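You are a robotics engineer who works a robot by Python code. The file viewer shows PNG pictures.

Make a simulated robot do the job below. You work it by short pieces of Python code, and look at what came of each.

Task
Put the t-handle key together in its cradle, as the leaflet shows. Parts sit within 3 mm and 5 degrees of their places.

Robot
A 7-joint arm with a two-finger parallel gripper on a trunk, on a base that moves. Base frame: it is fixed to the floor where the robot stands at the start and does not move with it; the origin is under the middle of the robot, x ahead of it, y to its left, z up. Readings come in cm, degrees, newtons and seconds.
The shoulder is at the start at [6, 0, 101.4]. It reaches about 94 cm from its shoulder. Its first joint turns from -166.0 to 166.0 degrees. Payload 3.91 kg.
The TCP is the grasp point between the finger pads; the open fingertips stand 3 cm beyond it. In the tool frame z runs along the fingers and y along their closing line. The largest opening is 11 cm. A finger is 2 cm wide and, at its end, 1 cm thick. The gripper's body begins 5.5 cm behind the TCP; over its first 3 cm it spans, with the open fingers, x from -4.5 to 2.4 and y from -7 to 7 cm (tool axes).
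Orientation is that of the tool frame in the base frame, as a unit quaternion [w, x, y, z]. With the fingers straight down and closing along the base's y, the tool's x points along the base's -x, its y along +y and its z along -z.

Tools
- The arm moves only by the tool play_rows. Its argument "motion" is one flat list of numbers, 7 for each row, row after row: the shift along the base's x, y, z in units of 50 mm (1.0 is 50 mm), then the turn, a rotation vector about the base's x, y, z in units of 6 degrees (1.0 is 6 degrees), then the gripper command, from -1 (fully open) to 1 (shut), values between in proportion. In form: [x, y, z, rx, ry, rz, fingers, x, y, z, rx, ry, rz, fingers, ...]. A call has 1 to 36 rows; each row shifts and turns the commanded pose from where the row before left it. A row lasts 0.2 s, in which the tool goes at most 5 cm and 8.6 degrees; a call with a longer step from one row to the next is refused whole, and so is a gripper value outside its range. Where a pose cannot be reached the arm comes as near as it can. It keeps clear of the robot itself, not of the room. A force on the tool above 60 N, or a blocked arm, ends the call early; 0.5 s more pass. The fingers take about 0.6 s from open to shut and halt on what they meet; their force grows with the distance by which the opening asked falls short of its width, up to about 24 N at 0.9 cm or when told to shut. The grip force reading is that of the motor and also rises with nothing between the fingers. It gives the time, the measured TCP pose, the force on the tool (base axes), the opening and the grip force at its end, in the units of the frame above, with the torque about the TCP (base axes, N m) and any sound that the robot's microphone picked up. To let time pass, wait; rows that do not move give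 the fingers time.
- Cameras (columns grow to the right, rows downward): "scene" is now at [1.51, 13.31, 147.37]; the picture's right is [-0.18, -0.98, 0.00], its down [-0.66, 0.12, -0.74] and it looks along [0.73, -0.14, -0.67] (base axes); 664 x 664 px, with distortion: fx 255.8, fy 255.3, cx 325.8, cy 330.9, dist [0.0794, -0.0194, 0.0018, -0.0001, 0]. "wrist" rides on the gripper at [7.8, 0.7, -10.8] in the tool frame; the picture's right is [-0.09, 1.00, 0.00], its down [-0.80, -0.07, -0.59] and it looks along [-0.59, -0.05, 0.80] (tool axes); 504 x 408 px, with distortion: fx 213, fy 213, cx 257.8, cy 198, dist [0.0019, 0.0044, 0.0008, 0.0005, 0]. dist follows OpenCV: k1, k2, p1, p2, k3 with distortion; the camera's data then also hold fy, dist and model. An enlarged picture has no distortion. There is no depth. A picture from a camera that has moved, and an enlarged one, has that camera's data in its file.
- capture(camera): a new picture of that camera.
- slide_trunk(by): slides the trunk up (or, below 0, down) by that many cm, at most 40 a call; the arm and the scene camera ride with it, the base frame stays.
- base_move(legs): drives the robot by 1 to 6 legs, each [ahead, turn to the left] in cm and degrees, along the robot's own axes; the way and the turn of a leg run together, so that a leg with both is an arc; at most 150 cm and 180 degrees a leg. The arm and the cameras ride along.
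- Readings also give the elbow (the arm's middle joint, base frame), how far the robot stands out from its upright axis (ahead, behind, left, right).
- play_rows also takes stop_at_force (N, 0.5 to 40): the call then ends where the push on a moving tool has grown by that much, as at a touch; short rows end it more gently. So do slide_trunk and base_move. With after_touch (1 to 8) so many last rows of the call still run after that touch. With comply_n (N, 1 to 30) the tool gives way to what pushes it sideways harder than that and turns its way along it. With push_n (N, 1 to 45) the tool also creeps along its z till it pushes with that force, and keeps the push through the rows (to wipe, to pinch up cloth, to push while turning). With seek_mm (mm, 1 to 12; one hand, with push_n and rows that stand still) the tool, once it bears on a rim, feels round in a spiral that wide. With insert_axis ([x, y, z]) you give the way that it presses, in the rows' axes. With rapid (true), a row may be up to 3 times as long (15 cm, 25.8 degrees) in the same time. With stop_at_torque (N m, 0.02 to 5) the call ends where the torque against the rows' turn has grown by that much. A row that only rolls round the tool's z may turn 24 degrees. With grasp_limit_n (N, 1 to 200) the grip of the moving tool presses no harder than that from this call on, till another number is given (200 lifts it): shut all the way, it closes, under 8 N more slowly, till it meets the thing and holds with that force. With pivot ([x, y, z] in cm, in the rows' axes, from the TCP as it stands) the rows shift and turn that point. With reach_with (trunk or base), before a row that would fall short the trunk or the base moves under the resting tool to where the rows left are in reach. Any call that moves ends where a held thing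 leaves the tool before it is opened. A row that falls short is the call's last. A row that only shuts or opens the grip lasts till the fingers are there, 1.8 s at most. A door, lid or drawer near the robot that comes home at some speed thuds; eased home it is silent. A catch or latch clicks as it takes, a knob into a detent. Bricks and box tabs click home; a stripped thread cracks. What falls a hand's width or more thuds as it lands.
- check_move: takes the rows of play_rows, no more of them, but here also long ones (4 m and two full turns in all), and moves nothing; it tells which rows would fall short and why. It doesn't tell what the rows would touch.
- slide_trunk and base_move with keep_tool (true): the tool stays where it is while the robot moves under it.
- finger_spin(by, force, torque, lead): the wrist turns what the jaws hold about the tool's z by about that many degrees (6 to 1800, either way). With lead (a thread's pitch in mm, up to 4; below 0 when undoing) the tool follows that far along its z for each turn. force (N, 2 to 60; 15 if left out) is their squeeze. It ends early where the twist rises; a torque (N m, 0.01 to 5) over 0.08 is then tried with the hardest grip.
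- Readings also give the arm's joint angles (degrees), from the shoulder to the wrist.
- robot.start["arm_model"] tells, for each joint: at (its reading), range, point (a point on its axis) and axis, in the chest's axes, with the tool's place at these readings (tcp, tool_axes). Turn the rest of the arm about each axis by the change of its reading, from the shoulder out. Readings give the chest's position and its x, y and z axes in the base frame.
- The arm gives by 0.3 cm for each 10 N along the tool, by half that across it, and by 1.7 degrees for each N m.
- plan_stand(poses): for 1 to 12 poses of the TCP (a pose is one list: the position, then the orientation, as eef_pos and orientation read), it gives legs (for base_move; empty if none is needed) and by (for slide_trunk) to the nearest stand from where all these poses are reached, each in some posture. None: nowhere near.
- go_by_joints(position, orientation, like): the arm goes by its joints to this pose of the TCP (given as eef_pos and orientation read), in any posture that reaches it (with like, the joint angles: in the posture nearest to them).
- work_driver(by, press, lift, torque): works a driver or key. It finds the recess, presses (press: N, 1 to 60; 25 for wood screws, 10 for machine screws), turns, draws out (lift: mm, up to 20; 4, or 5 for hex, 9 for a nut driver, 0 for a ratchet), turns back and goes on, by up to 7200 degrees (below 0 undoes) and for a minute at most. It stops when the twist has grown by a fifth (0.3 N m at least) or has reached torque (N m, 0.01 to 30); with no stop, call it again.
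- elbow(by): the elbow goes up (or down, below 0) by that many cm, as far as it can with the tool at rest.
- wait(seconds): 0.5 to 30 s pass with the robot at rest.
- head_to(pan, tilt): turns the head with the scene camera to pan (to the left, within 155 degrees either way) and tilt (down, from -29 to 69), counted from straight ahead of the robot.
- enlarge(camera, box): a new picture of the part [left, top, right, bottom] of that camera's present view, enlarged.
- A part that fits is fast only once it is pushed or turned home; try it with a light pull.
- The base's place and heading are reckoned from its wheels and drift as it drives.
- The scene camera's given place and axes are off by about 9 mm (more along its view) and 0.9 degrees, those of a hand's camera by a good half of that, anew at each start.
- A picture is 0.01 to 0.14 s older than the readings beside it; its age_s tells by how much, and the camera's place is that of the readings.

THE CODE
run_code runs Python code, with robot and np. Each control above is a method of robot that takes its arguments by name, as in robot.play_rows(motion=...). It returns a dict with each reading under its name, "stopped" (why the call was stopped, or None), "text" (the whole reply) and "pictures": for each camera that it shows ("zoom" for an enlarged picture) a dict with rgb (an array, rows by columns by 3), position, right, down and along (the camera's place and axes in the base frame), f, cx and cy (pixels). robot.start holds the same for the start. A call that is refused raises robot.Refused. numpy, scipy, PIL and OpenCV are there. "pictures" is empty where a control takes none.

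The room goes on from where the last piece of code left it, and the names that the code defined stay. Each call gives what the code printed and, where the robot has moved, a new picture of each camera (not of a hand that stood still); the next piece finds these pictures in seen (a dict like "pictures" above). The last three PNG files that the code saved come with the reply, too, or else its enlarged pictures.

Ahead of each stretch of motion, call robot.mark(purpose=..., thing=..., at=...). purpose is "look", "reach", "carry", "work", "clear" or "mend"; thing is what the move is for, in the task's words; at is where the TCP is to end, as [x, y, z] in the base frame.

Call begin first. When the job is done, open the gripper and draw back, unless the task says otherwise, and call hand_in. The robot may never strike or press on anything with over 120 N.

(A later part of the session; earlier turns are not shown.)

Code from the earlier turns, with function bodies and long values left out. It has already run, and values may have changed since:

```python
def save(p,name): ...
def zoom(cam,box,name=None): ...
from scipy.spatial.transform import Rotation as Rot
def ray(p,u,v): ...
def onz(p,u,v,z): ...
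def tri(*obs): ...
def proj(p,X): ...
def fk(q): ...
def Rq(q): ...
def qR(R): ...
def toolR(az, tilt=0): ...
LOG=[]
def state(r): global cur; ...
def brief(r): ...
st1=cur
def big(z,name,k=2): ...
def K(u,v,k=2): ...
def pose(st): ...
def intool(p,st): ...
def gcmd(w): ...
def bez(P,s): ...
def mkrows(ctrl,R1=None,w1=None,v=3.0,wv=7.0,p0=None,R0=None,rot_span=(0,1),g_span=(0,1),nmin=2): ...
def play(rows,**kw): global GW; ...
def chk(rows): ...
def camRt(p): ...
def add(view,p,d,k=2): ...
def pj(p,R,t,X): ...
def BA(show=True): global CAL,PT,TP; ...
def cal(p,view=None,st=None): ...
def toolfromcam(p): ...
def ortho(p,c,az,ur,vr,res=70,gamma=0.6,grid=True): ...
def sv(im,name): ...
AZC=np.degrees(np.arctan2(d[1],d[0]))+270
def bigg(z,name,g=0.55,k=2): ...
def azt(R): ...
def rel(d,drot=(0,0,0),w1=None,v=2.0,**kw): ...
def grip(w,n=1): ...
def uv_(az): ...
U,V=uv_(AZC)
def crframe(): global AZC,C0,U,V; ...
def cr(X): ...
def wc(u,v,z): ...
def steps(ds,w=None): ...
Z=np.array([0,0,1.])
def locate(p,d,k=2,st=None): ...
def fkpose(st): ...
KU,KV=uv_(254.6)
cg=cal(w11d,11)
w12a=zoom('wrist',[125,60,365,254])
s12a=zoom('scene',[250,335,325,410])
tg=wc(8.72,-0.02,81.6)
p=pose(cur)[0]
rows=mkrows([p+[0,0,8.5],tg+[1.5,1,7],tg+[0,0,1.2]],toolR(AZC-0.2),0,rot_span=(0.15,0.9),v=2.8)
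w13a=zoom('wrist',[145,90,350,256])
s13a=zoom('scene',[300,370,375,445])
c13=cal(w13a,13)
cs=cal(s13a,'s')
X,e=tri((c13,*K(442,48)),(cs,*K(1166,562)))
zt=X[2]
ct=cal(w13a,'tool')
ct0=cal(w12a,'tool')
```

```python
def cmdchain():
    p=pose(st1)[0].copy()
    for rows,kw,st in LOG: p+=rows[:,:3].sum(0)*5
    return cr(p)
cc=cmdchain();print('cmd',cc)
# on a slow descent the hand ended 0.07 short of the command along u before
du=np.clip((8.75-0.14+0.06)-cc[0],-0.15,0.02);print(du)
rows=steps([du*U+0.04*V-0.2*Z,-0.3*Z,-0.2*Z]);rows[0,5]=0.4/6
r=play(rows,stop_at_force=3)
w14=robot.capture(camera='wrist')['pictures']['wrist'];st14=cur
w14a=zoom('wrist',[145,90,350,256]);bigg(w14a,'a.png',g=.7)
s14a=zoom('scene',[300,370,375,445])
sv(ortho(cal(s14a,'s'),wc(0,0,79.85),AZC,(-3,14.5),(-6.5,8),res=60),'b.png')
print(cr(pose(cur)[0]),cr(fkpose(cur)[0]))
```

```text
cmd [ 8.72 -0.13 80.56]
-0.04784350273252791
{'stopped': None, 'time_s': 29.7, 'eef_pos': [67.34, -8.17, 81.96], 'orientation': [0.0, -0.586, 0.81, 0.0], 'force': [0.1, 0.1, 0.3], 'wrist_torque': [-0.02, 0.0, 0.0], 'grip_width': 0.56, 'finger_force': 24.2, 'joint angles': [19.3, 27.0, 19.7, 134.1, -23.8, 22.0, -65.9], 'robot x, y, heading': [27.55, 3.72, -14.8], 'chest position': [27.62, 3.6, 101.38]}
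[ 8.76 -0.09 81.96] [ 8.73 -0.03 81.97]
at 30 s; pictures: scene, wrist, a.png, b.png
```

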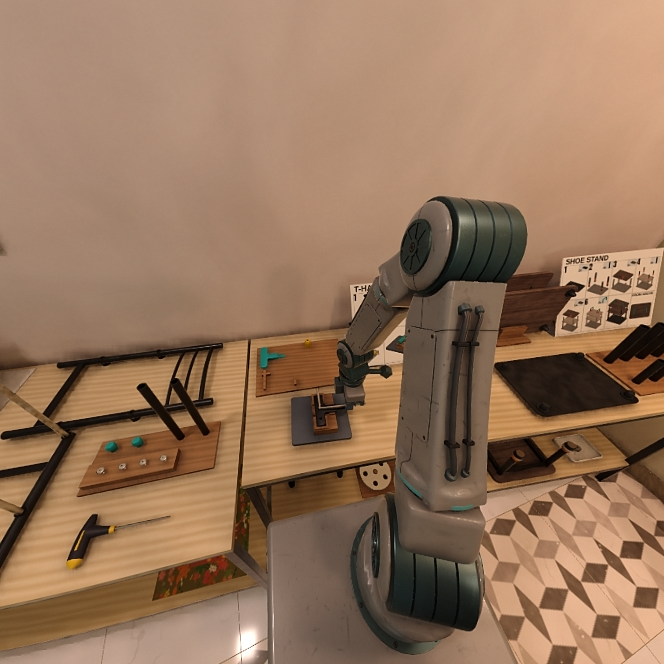

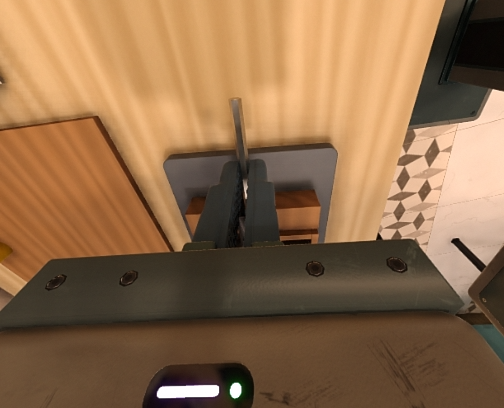

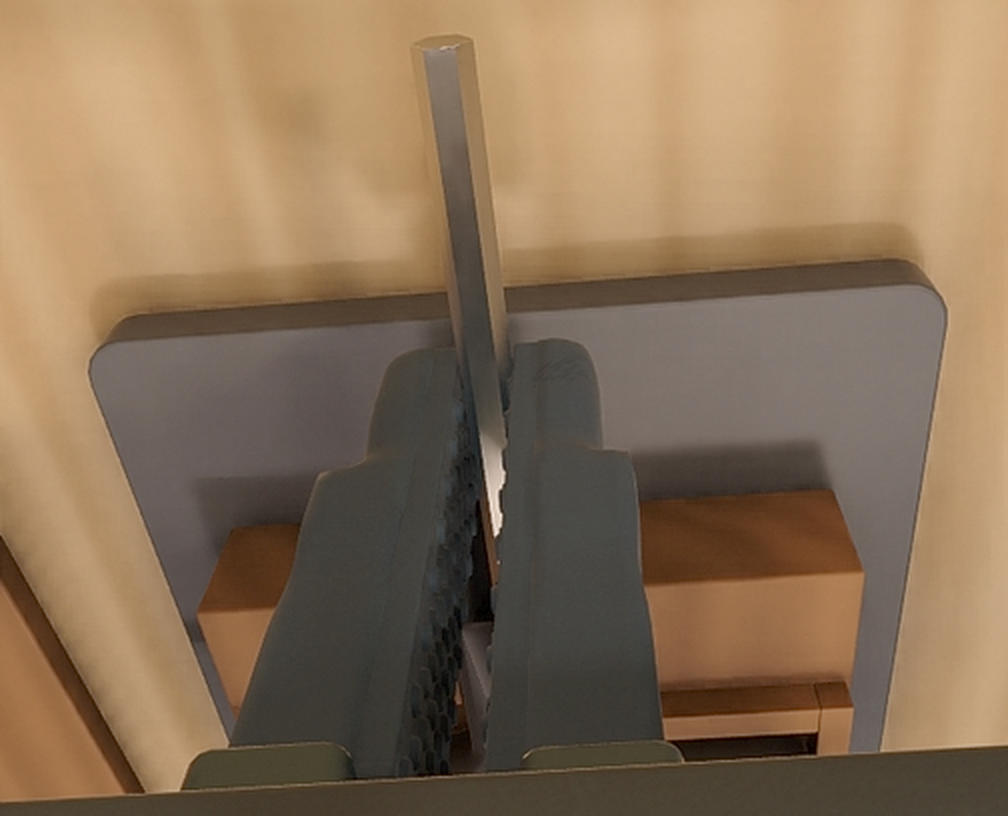

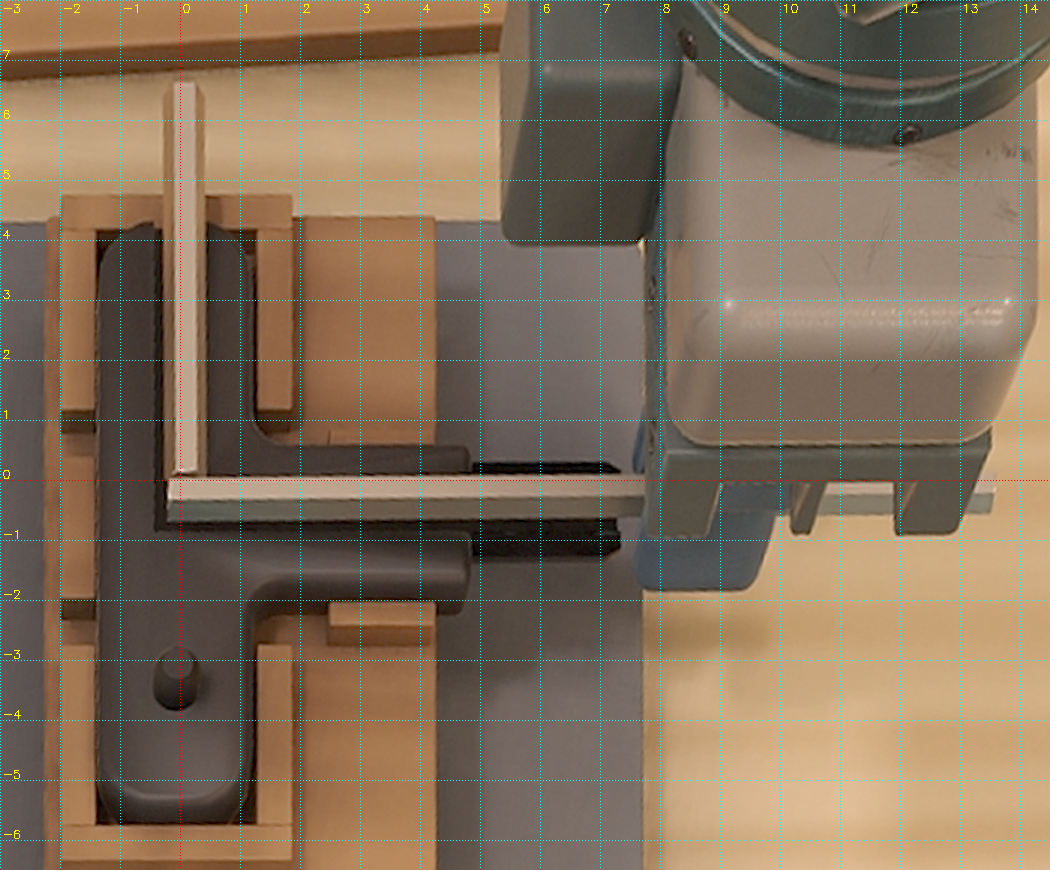

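```python
TP[14]=locate(w14a,{'blkNR':(865,569),'blkFR':(197,612),'blkNRb':(834,489),'wNR':(854,706),'iNR':(819,732)})
X,e=tri((cal(w14a,14),*K(442,48)),(cal(s14a,'s'),*proj(cal(s14a,'s'),wc(13.57,-0.08,79.85))[0]));print(cr(X))
r=play(steps([-0.065*U+0.02*V-0.06*Z,-0.15*Z,-0.15*Z,-0.1*Z,-0.06*Z,0*Z]),stop_at_force=2.5)
w15=robot.capture(camera='wrist')['pictures']['wrist'];st15=cur
w15a=zoom('wrist',[145,90,350,256]);bigg(w15a,'a.png',g=.7)
s15a=zoom('scene',[300,370,375,445])
sv(ortho(cal(s15a,'s'),wc(0,0,79.39),AZC,(-3,14.5),(-6.5,8),res=60),'b.png')
print(cr(pose(cur)[0]),cr(fkpose(cur)[0]))
```

```text
tool [ 8.68 -0.01 81.91] [251.68   0.01   0.04] reading [ 8.76 -0.09 81.96] maxres 1.2
[13.57 -0.05 79.83]
{'stopped': None, 'time_s': 31.1, 'eef_pos': [67.59, -8.07, 81.58], 'orientation': [0.0, -0.586, 0.81, 0.0], 'force': [0.1, -0.3, -0.1], 'wrist_torque': [0.0, 0.04, 0.04], 'grip_width': 0.56, 'finger_force': 24.0, 'joint angles': [18.7, 27.7, 19.2, 133.9, -24.2, 21.4, -65.4], 'robot x, y, heading': [27.55, 3.72, -14.8], 'chest position': [27.61, 3.59, 101.39]}
[ 8.59  0.11 81.58] [ 8.61  0.11 81.58]
at 31 s; pictures: scene, wrist, a.png, b.png
```

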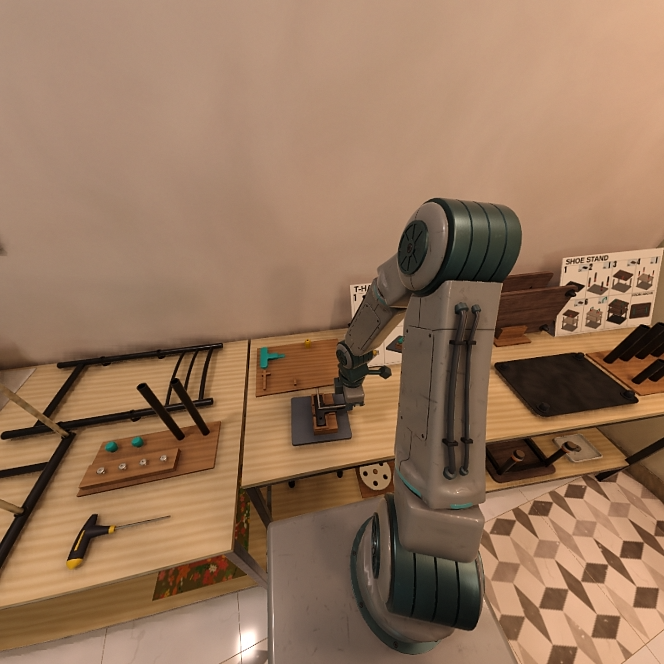

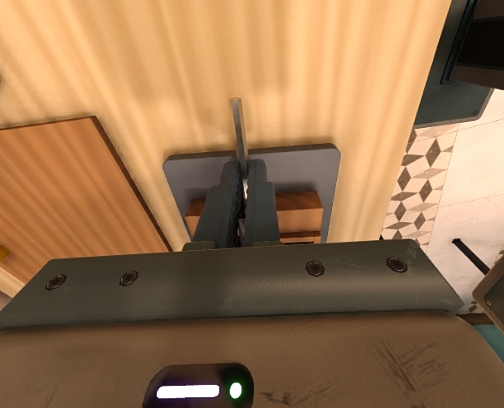

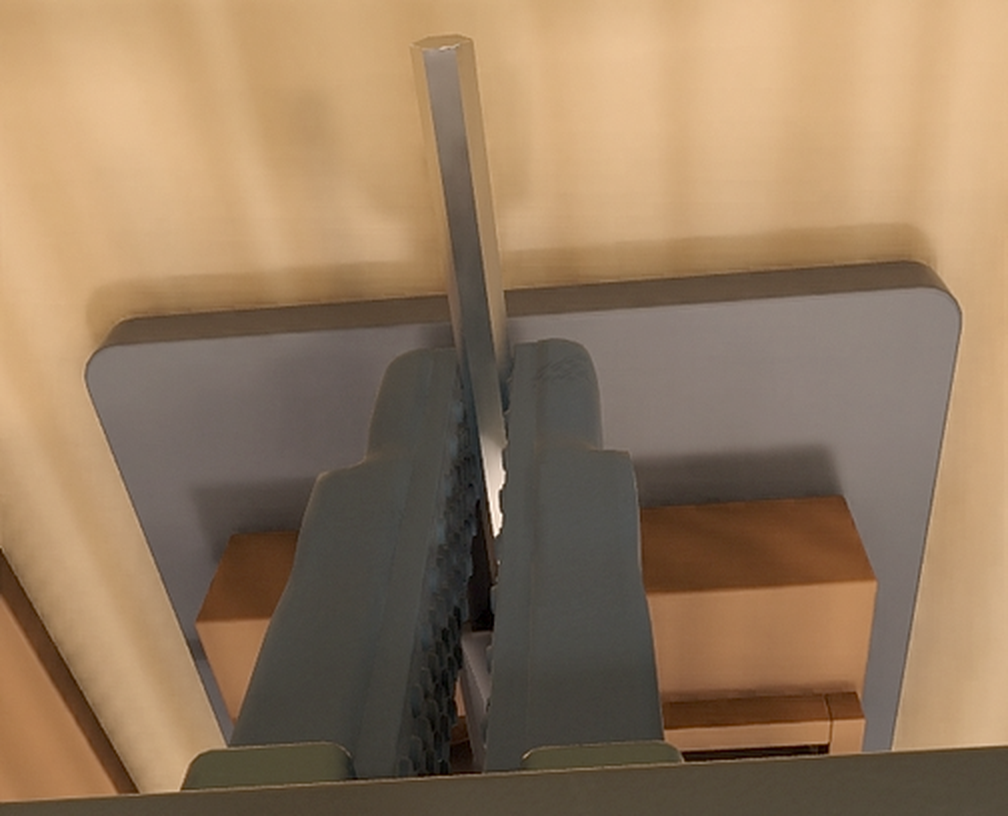

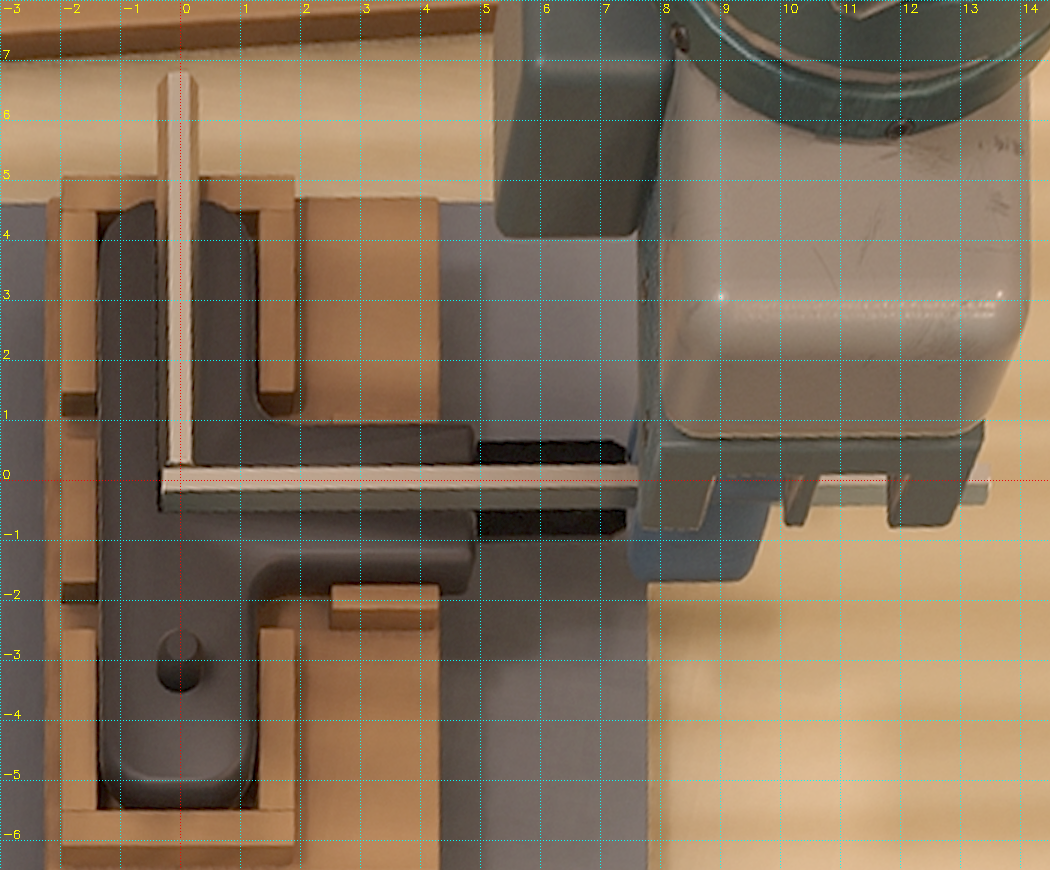

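```python
p=pose(cur)[0]
GU,GV=uv_(254.6);G0=np.array([100.78,8.72,74.44]);tg=G0+3.1*GU+3.4*Z;print(tg)
GW=2.0
rows1=np.r_[grip(2.0),mkrows([p+[0,0,2.6]],v=1.4)]
p1=p+[0,0,2.6]
rows2=mkrows([p1+[1,0.5,4],tg+[-1,-0.5,11],tg+[0,0,2.2]],toolR(254.5),4.0,p0=p1,v=3.6)
print(len(rows2));chk(np.r_[rows1,rows2])
robot.mark(purpose='clear',thing='hex key',at=p1.round(1).tolist())
r=play(rows1)
w16=robot.capture(camera='wrist')['pictures']['wrist'];st16=cur
w16a=zoom('wrist',[150,75,355,241]);bigg(w16a,'a.png',g=.7)
s16a=zoom('scene',[300,370,375,445]);bigg(s16a,'b.png',g=.7)
```

```text
[99.96  5.73 77.84]
15
every row is in reach
{'stopped': None, 'time_s': 32.4, 'eef_pos': [67.47, -8.01, 84.1], 'orientation': [0.001, -0.585, 0.811, 0.0], 'force': [0.4, 0.0, -0.3], 'wrist_torque': [0.01, 0.01, 0.04], 'grip_width': 1.95, 'finger_force': 0.0, 'joint angles': [21.8, 24.0, 22.6, 133.9, -21.2, 25.2, -68.1], 'robot x, y, heading': [27.55, 3.72, -14.8], 'chest position': [27.63, 3.59, 101.38]}
at 32 s; pictures: scene, wrist, a.png, b.png
```

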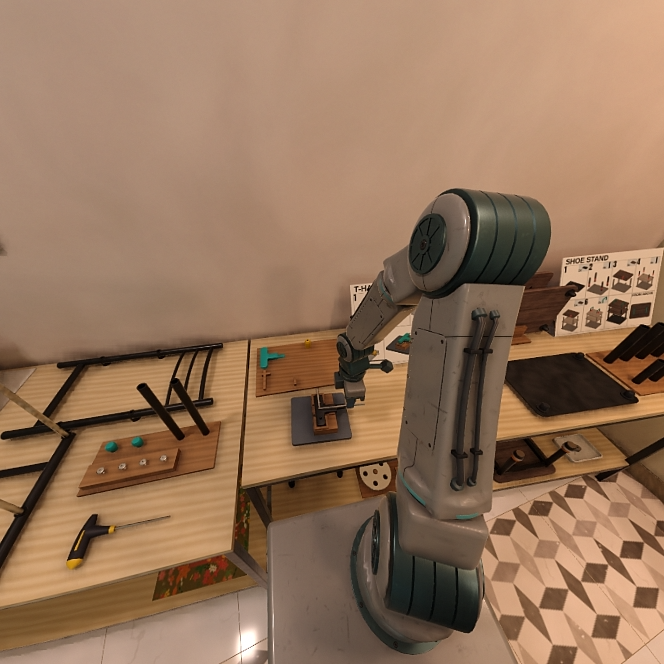

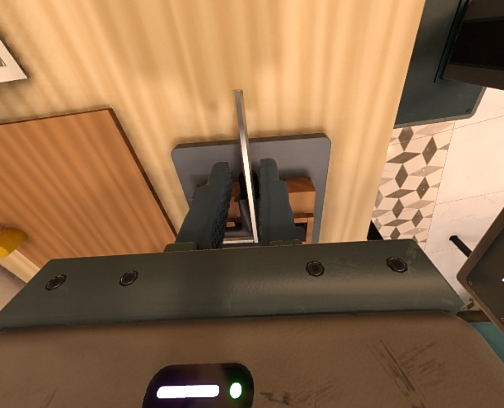

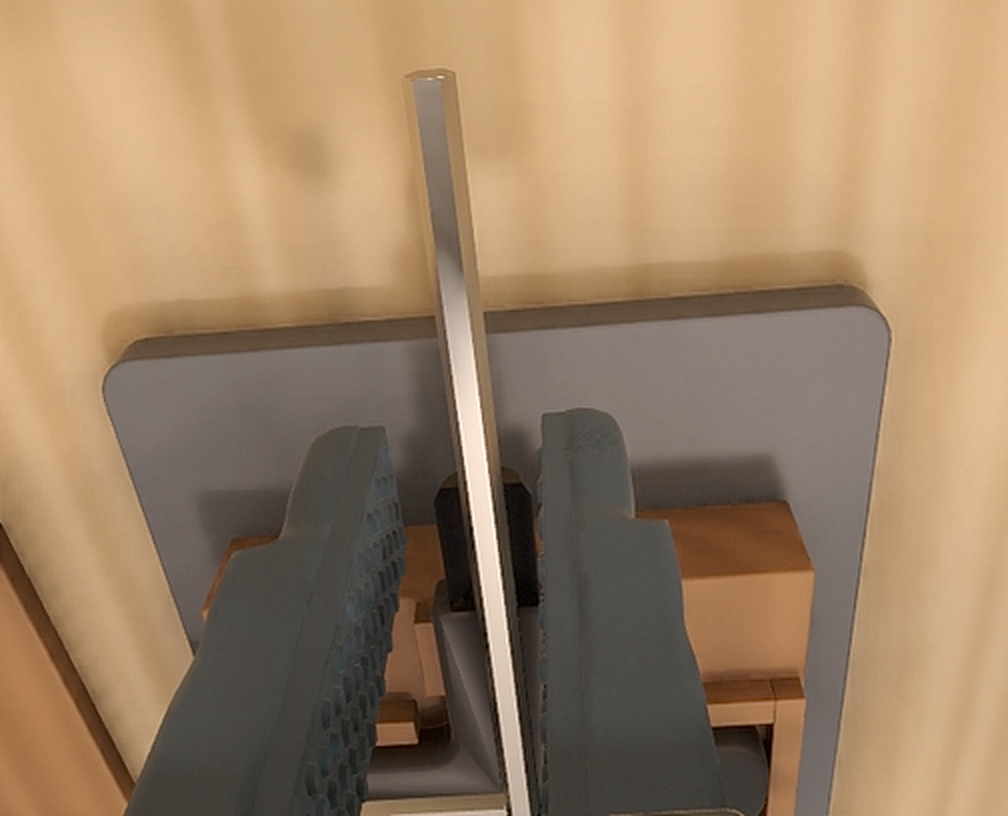

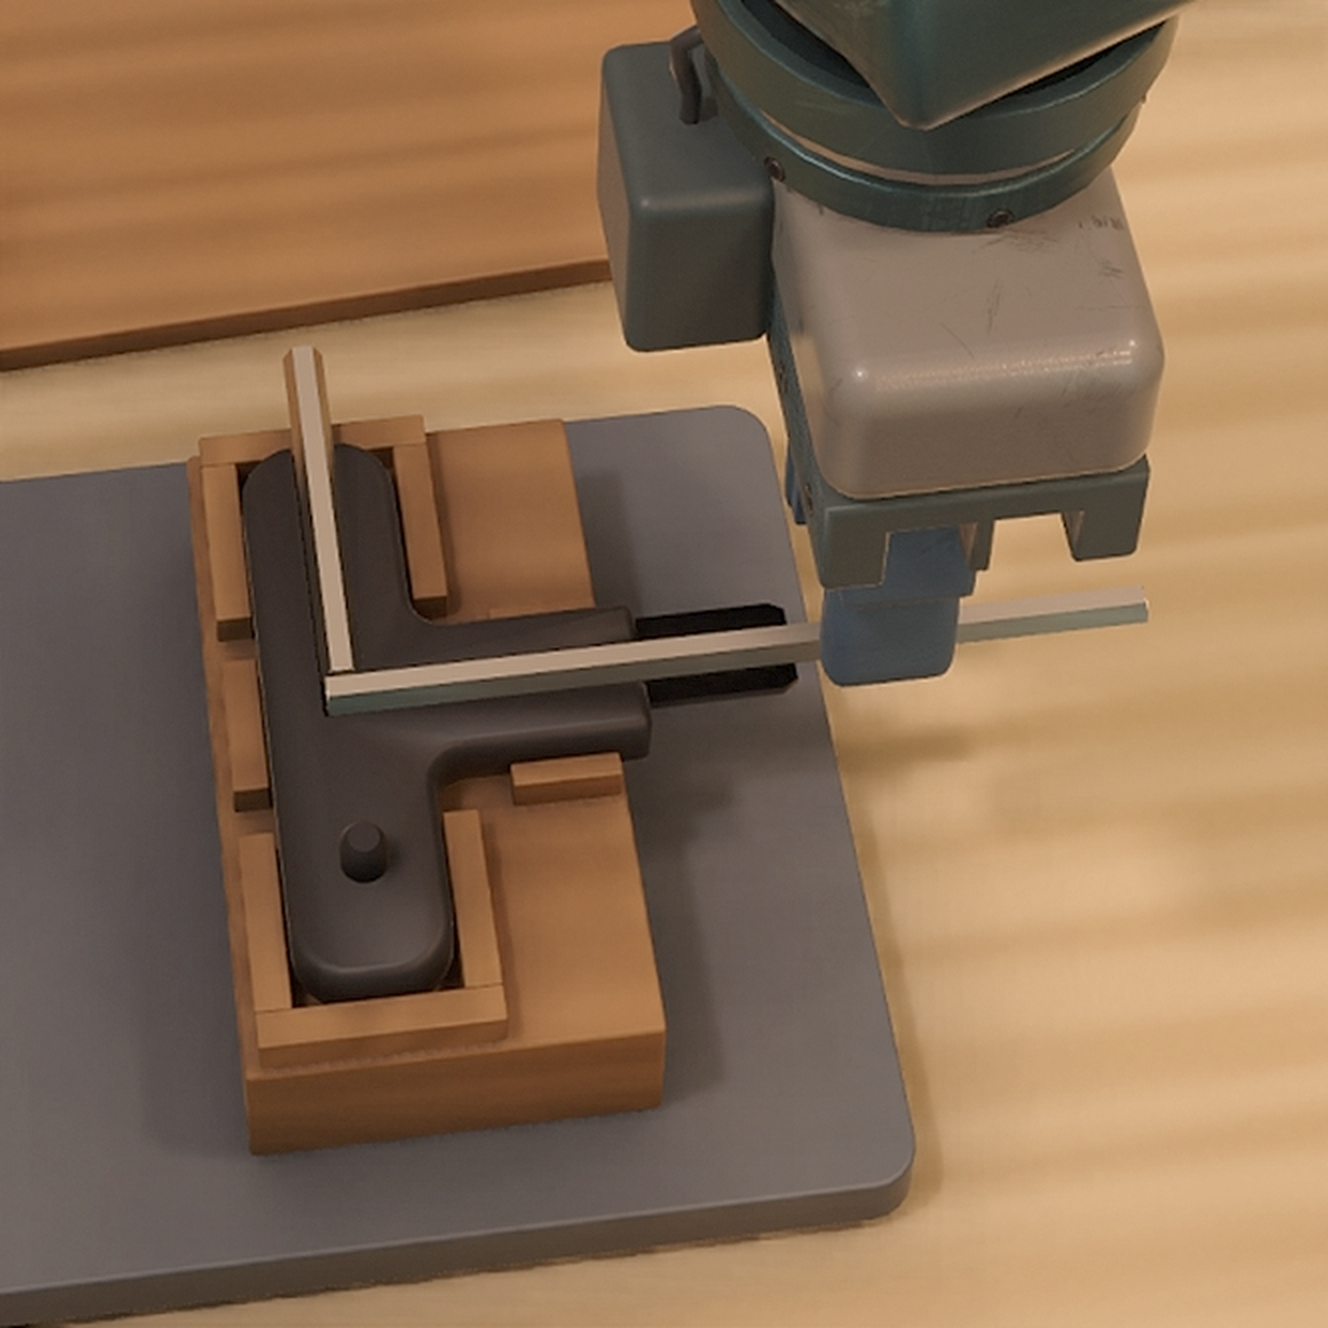

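```python
TP[16]=locate(w16a,{'blkNR':(815,569),'blkNRb':(789,502),'wNR':(806,697),'iNR':(774,722),'s2':(414,623)})
c16=cal(w16a,16);cs=cal(s16a,'s')
X,e=tri((c16,*K(430,79)),(cs,*K(1145,595)));print('end top',cr(X),e)
print('corner',cr(onz(cs,*K(327,686),X[2])),'wrist near corner',cr(onz(c16,*K(518,805),X[2])),'neck',cr(onz(c16,*K(439,488),79.09)),cr(onz(cs,*K(784,609),79.09)))
assert abs(X[2]-79.39)<0.2
robot.mark(purpose='reach',thing='green handle half',at=tg.round(1).tolist())
r=play(rows2)
w17=robot.capture(camera='wrist')['pictures']['wrist'];st17=cur
w17a=zoom('wrist',[155,75,345,229]);bigg(w17a,'a.png',g=.8)
s17a=zoom('scene',[245,325,320,400]);bigg(s17a,'b.png',g=.8,k=1)
s17b=zoom('scene',[300,370,375,445])
sv(ortho(cal(s17b,'s'),wc(0,0,79.09),AZC,(-3,14.5),(-6.5,8),res=60),'c.png')
```

```text
tool [ 8.62 -0.01 84.03] [251.58  -0.07  -0.06] reading [ 8.57 -0.02 84.1 ] maxres 0.7
end top [13.48  0.03 79.45] [0.000642088713699356, 0.0006420887137036879]
corner [-0.28 -0.01 79.45] wrist near corner [ 0.37  0.09 79.45] neck [ 7.46  0.75 79.09] [ 7.49  0.72 79.09]
{'stopped': None, 'time_s': 36.1, 'eef_pos': [99.72, 5.68, 79.89], 'orientation': [0.0, -0.605, 0.796, -0.003], 'force': [0.8, -0.8, -0.7], 'wrist_torque': [-0.03, -0.01, 0.01], 'grip_width': 4.07, 'finger_force': 0.0, 'joint angles': [-7.4, 62.8, 21.8, 62.5, -23.0, 58.4, -59.2], 'robot x, y, heading': [27.55, 3.72, -14.8], 'chest position': [27.63, 3.6, 101.38]}
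at 36 s; pictures: scene, wrist, a.png, b.png, c.png
```

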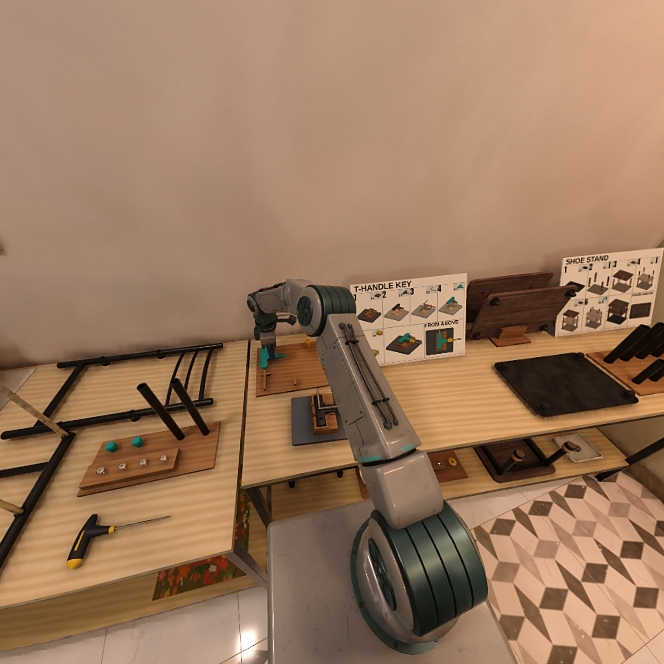

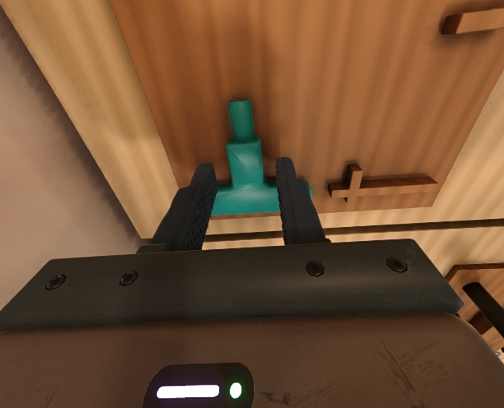

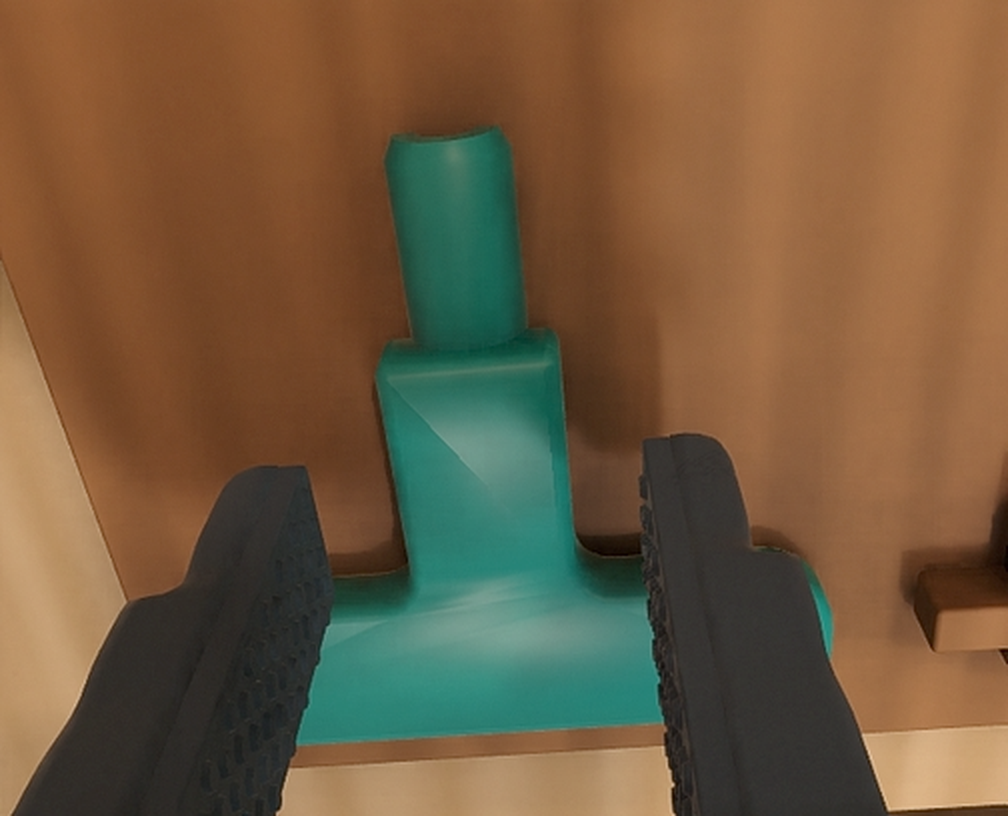

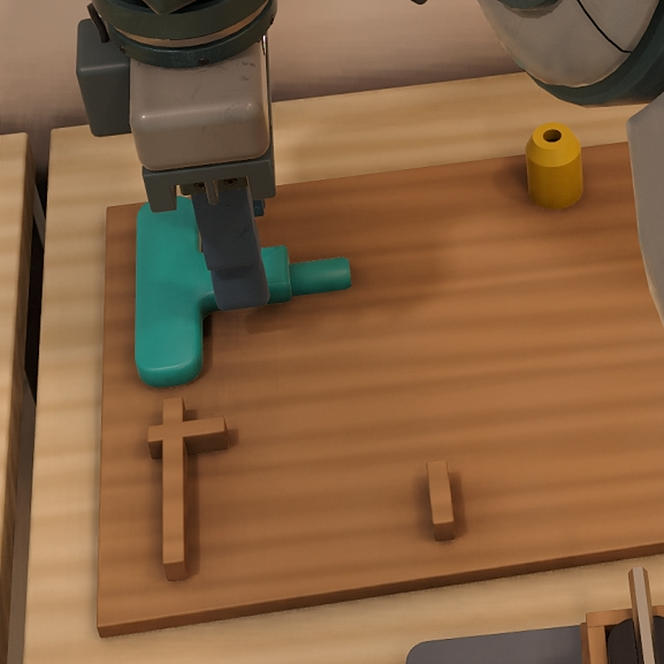

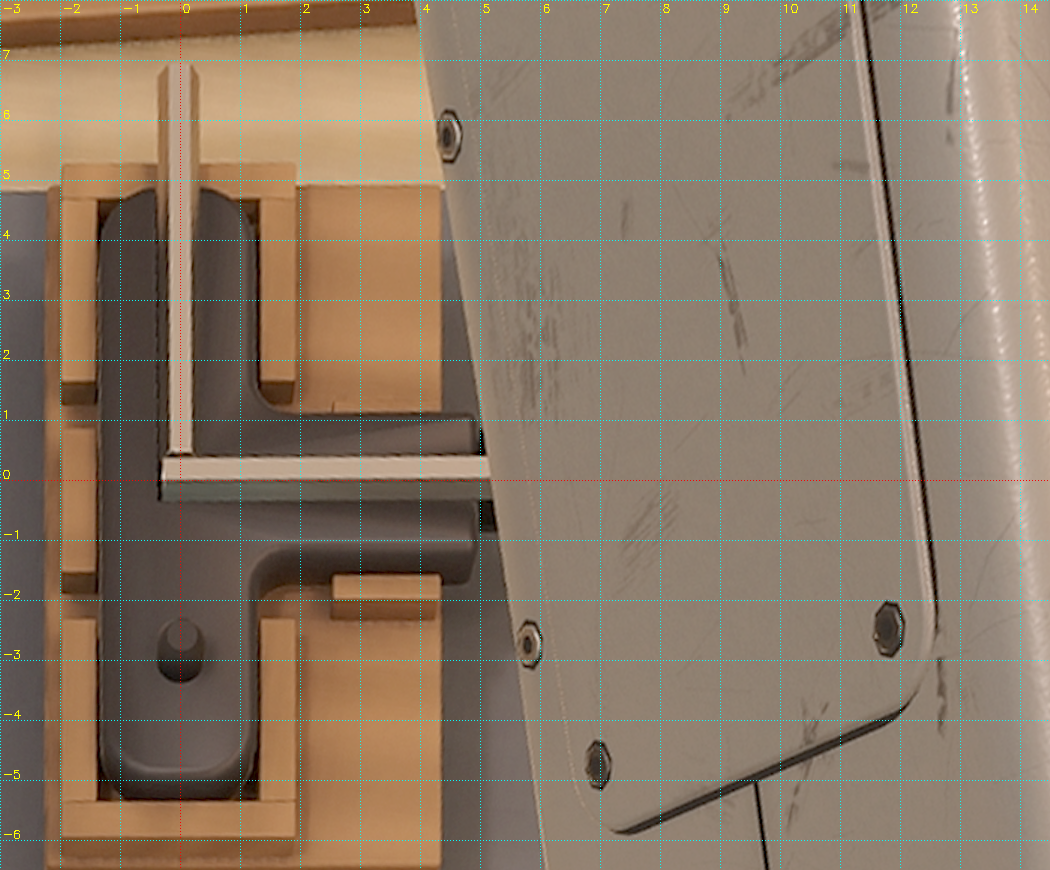

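```python
def meanpose(st,w):
    Rc,tc=toolfromcam(w);tf,Rf=fkpose(st);tr,Rr=pose(st)
    return Rot.from_matrix([Rc,Rf,Rr]).mean().as_matrix(),(tc+tf+tr)/3
TP[17]=meanpose(st17,w17);R,t=TP[17];print(t,azt(R))
ct=cal(w17a,'tool')
for z in(5.2,5.4,5.6):
    a=onz(ct,*K(392,136),z);b=onz(ct,*K(498,126),z);print(z,a,b,np.linalg.norm(a-b).round(3),'back',onz(ct,*K(300,745),z-1.2),onz(ct,*K(660,722),z-1.2))
print(tri((cal(w17a,17),*K(392,136)),(cg,*K(204,105))),tri((cal(w17a,17),*K(498,126)),(cg,*K(334,96))))
sv(ortho(cal(w17a,17),G0+1.25*Z,254.6,(-3,9),(-6.5,6.5),res=60),'a.png')
big(zoom('scene',[405,275,470,340]),'b.png',1)
sy=zoom('scene',[293,328,323,358]);big(sy,'c.png',1)
```

```text
[99.7   5.66 79.91] [254.53   0.11  -0.23]
5.2 [ 4.24 -0.72  5.2 ] [4.24 0.6  5.2 ] 1.317 back [-4.45 -3.54  4.  ] [-4.45  2.28  4.  ]
5.4 [ 4.2  -0.74  5.4 ] [4.21 0.59 5.4 ] 1.335 back [-4.62 -3.61  4.2 ] [-4.62  2.29  4.2 ]
5.6 [ 4.16 -0.77  5.6 ] [4.17 0.58 5.6 ] 1.352 back [-4.79 -3.68  4.4 ] [-4.79  2.3   4.4 ]
(array([99.29,  1.34, 74.67]), [0.033000406308447236, 0.03300040630844149]) (array([98.01,  1.69, 74.68]), [0.029584363963038287, 0.029584363963028458])
at 36 s; pictures: a.png, b.png, c.png
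```

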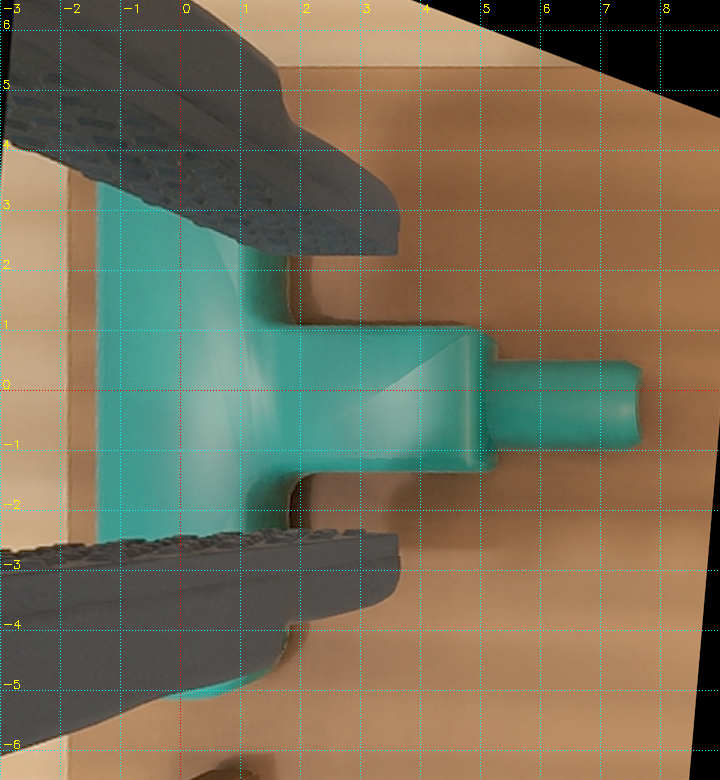

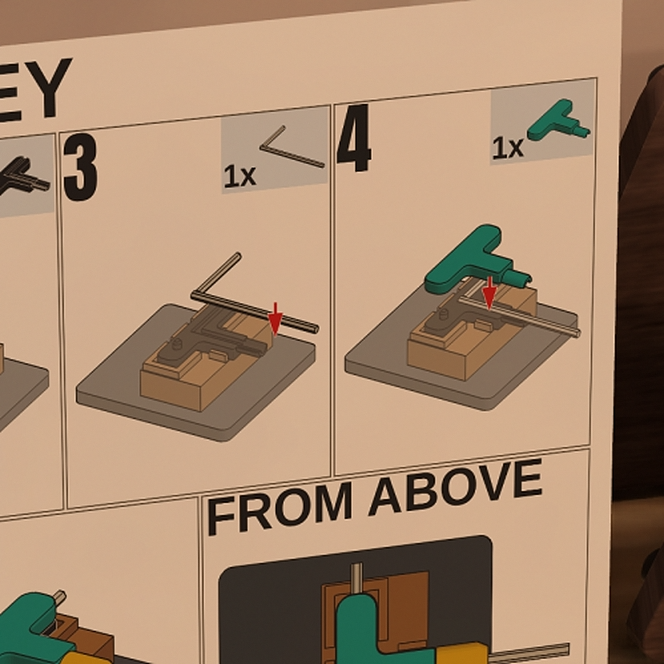

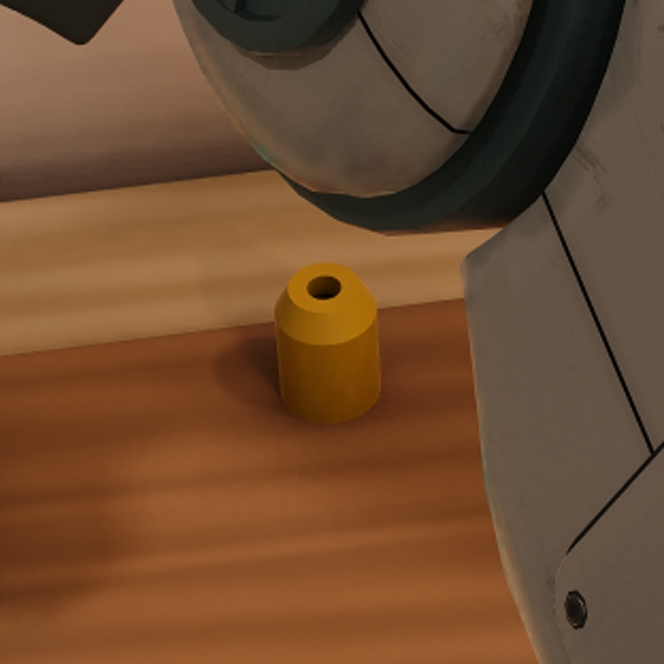

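```python
rows=np.r_[rel(0.06*GV-0.12*GU-1.85*Z,v=0.8),grip(4.0),grip(0)]
r=play(rows)
w18=robot.capture(camera='wrist')['pictures']['wrist'];st18=cur
w18a=zoom('wrist',[150,85,345,243]);bigg(w18a,'a.png',g=.8)
print(azt(meanpose(cur,w18)[0]))
```

```text
{'stopped': None, 'time_s': 37.7, 'eef_pos': [99.95, 5.7, 78.0], 'orientation': [0.0, -0.605, 0.796, -0.002], 'force': [0.1, 0.5, 0.7], 'wrist_torque': [-0.01, 0.02, 0.0], 'grip_width': 2.32, 'finger_force': 24.0, 'joint angles': [-7.9, 64.9, 21.4, 61.3, -23.3, 57.4, -59.1], 'robot x, y, heading': [27.55, 3.72, -14.8], 'chest position': [27.62, 3.6, 101.38]}
[254.53   0.12  -0.24]
at 38 s; pictures: scene, wrist, a.png
```

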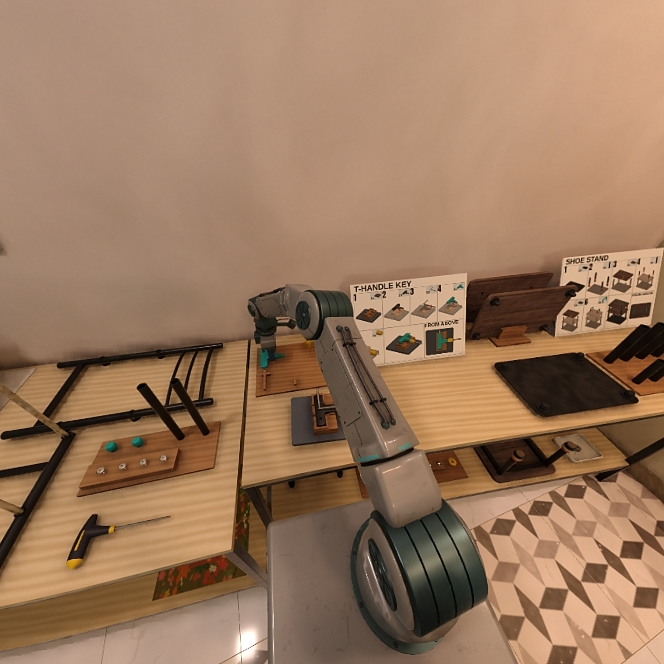

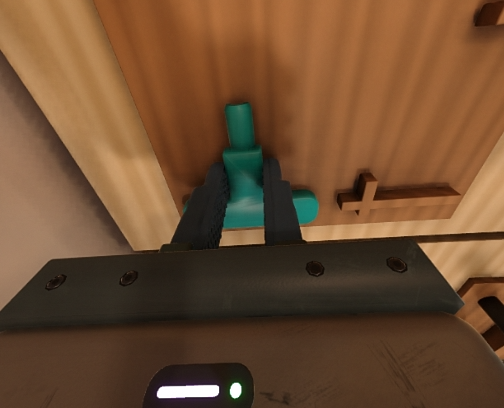

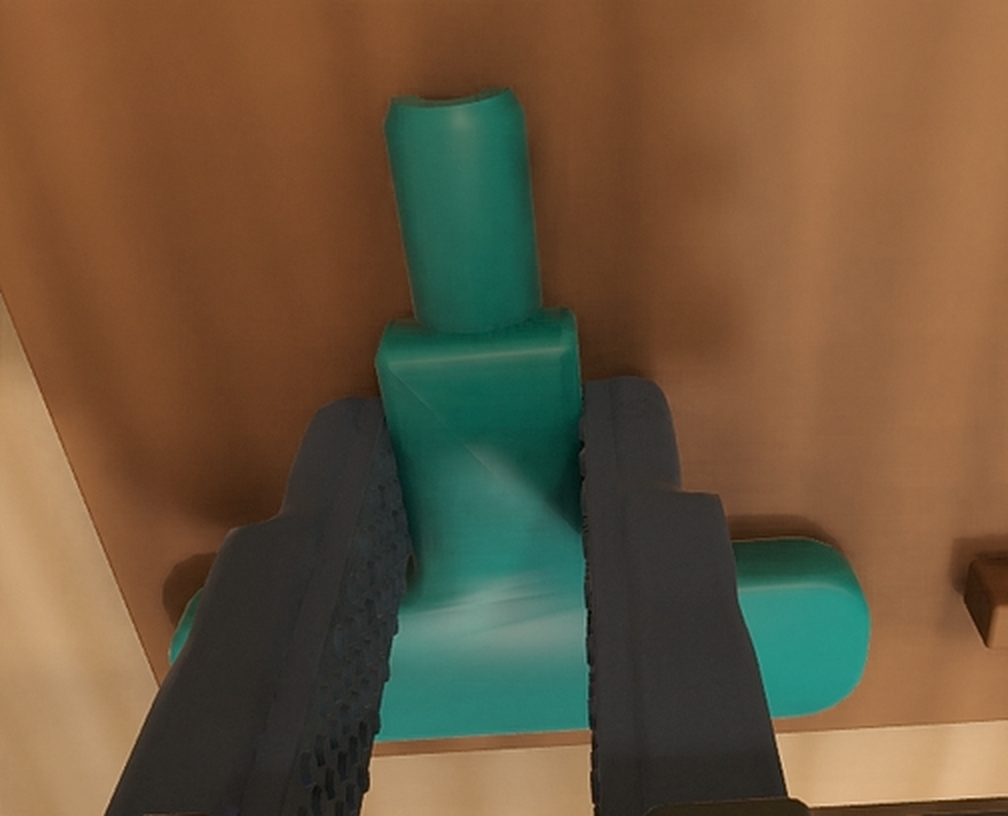

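```python
ct=cal(w18a,'tool')
for z in(3.2,3.4):
    a=onz(ct,*K(391,98),z);b=onz(ct,*K(511,87),z);print(z,a,b,np.linalg.norm(a-b).round(3))
tg=wc(3.12,0.03,82.45)
robot.mark(purpose='carry',thing='green handle half',at=tg.round(1).tolist())
Rm,p=meanpose(cur,w18)
rows=mkrows([p+[0,0,11],tg+[2,0.3,7],tg+[0,0,1.35]],toolR(AZC+0.1),0,p0=p,R0=Rm,rot_span=(0.15,0.9),v=3.4)
print(len(rows))
r=play(rows)
w19=robot.capture(camera='wrist')['pictures']['wrist'];st19=cur
w19a=zoom('wrist',[150,85,345,243]);bigg(w19a,'a.png',g=.7)
s19a=zoom('scene',[300,370,375,445]);bigg(s19a,'b.png',g=.7)
print(cr(pose(cur)[0]),cr(fkpose(cur)[0]),cmdchain())
```

```text
3.2 [ 4.48 -0.64  3.2 ] [4.48 0.7  3.2 ] 1.337
3.4 [ 4.44 -0.67  3.4 ] [4.44 0.69 3.4 ] 1.357
15
{'stopped': None, 'time_s': 41.2, 'eef_pos': [69.23, -2.92, 83.83], 'orientation': [0.003, -0.584, 0.812, 0.0], 'force': [-0.7, -0.5, -0.3], 'wrist_torque': [-0.02, -0.01, -0.02], 'grip_width': 2.31, 'finger_force': 24.0, 'joint angles': [12.6, 24.6, 22.1, 133.0, -20.8, 25.3, -59.8], 'robot x, y, heading': [27.55, 3.72, -14.8], 'chest position': [27.62, 3.59, 101.39]}
[ 3.18  0.02 83.83] [ 3.17 -0.07 83.93] [ 3.07 -0.14 81.78]
at 41 s; pictures: scene, wrist, a.png, b.png
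```

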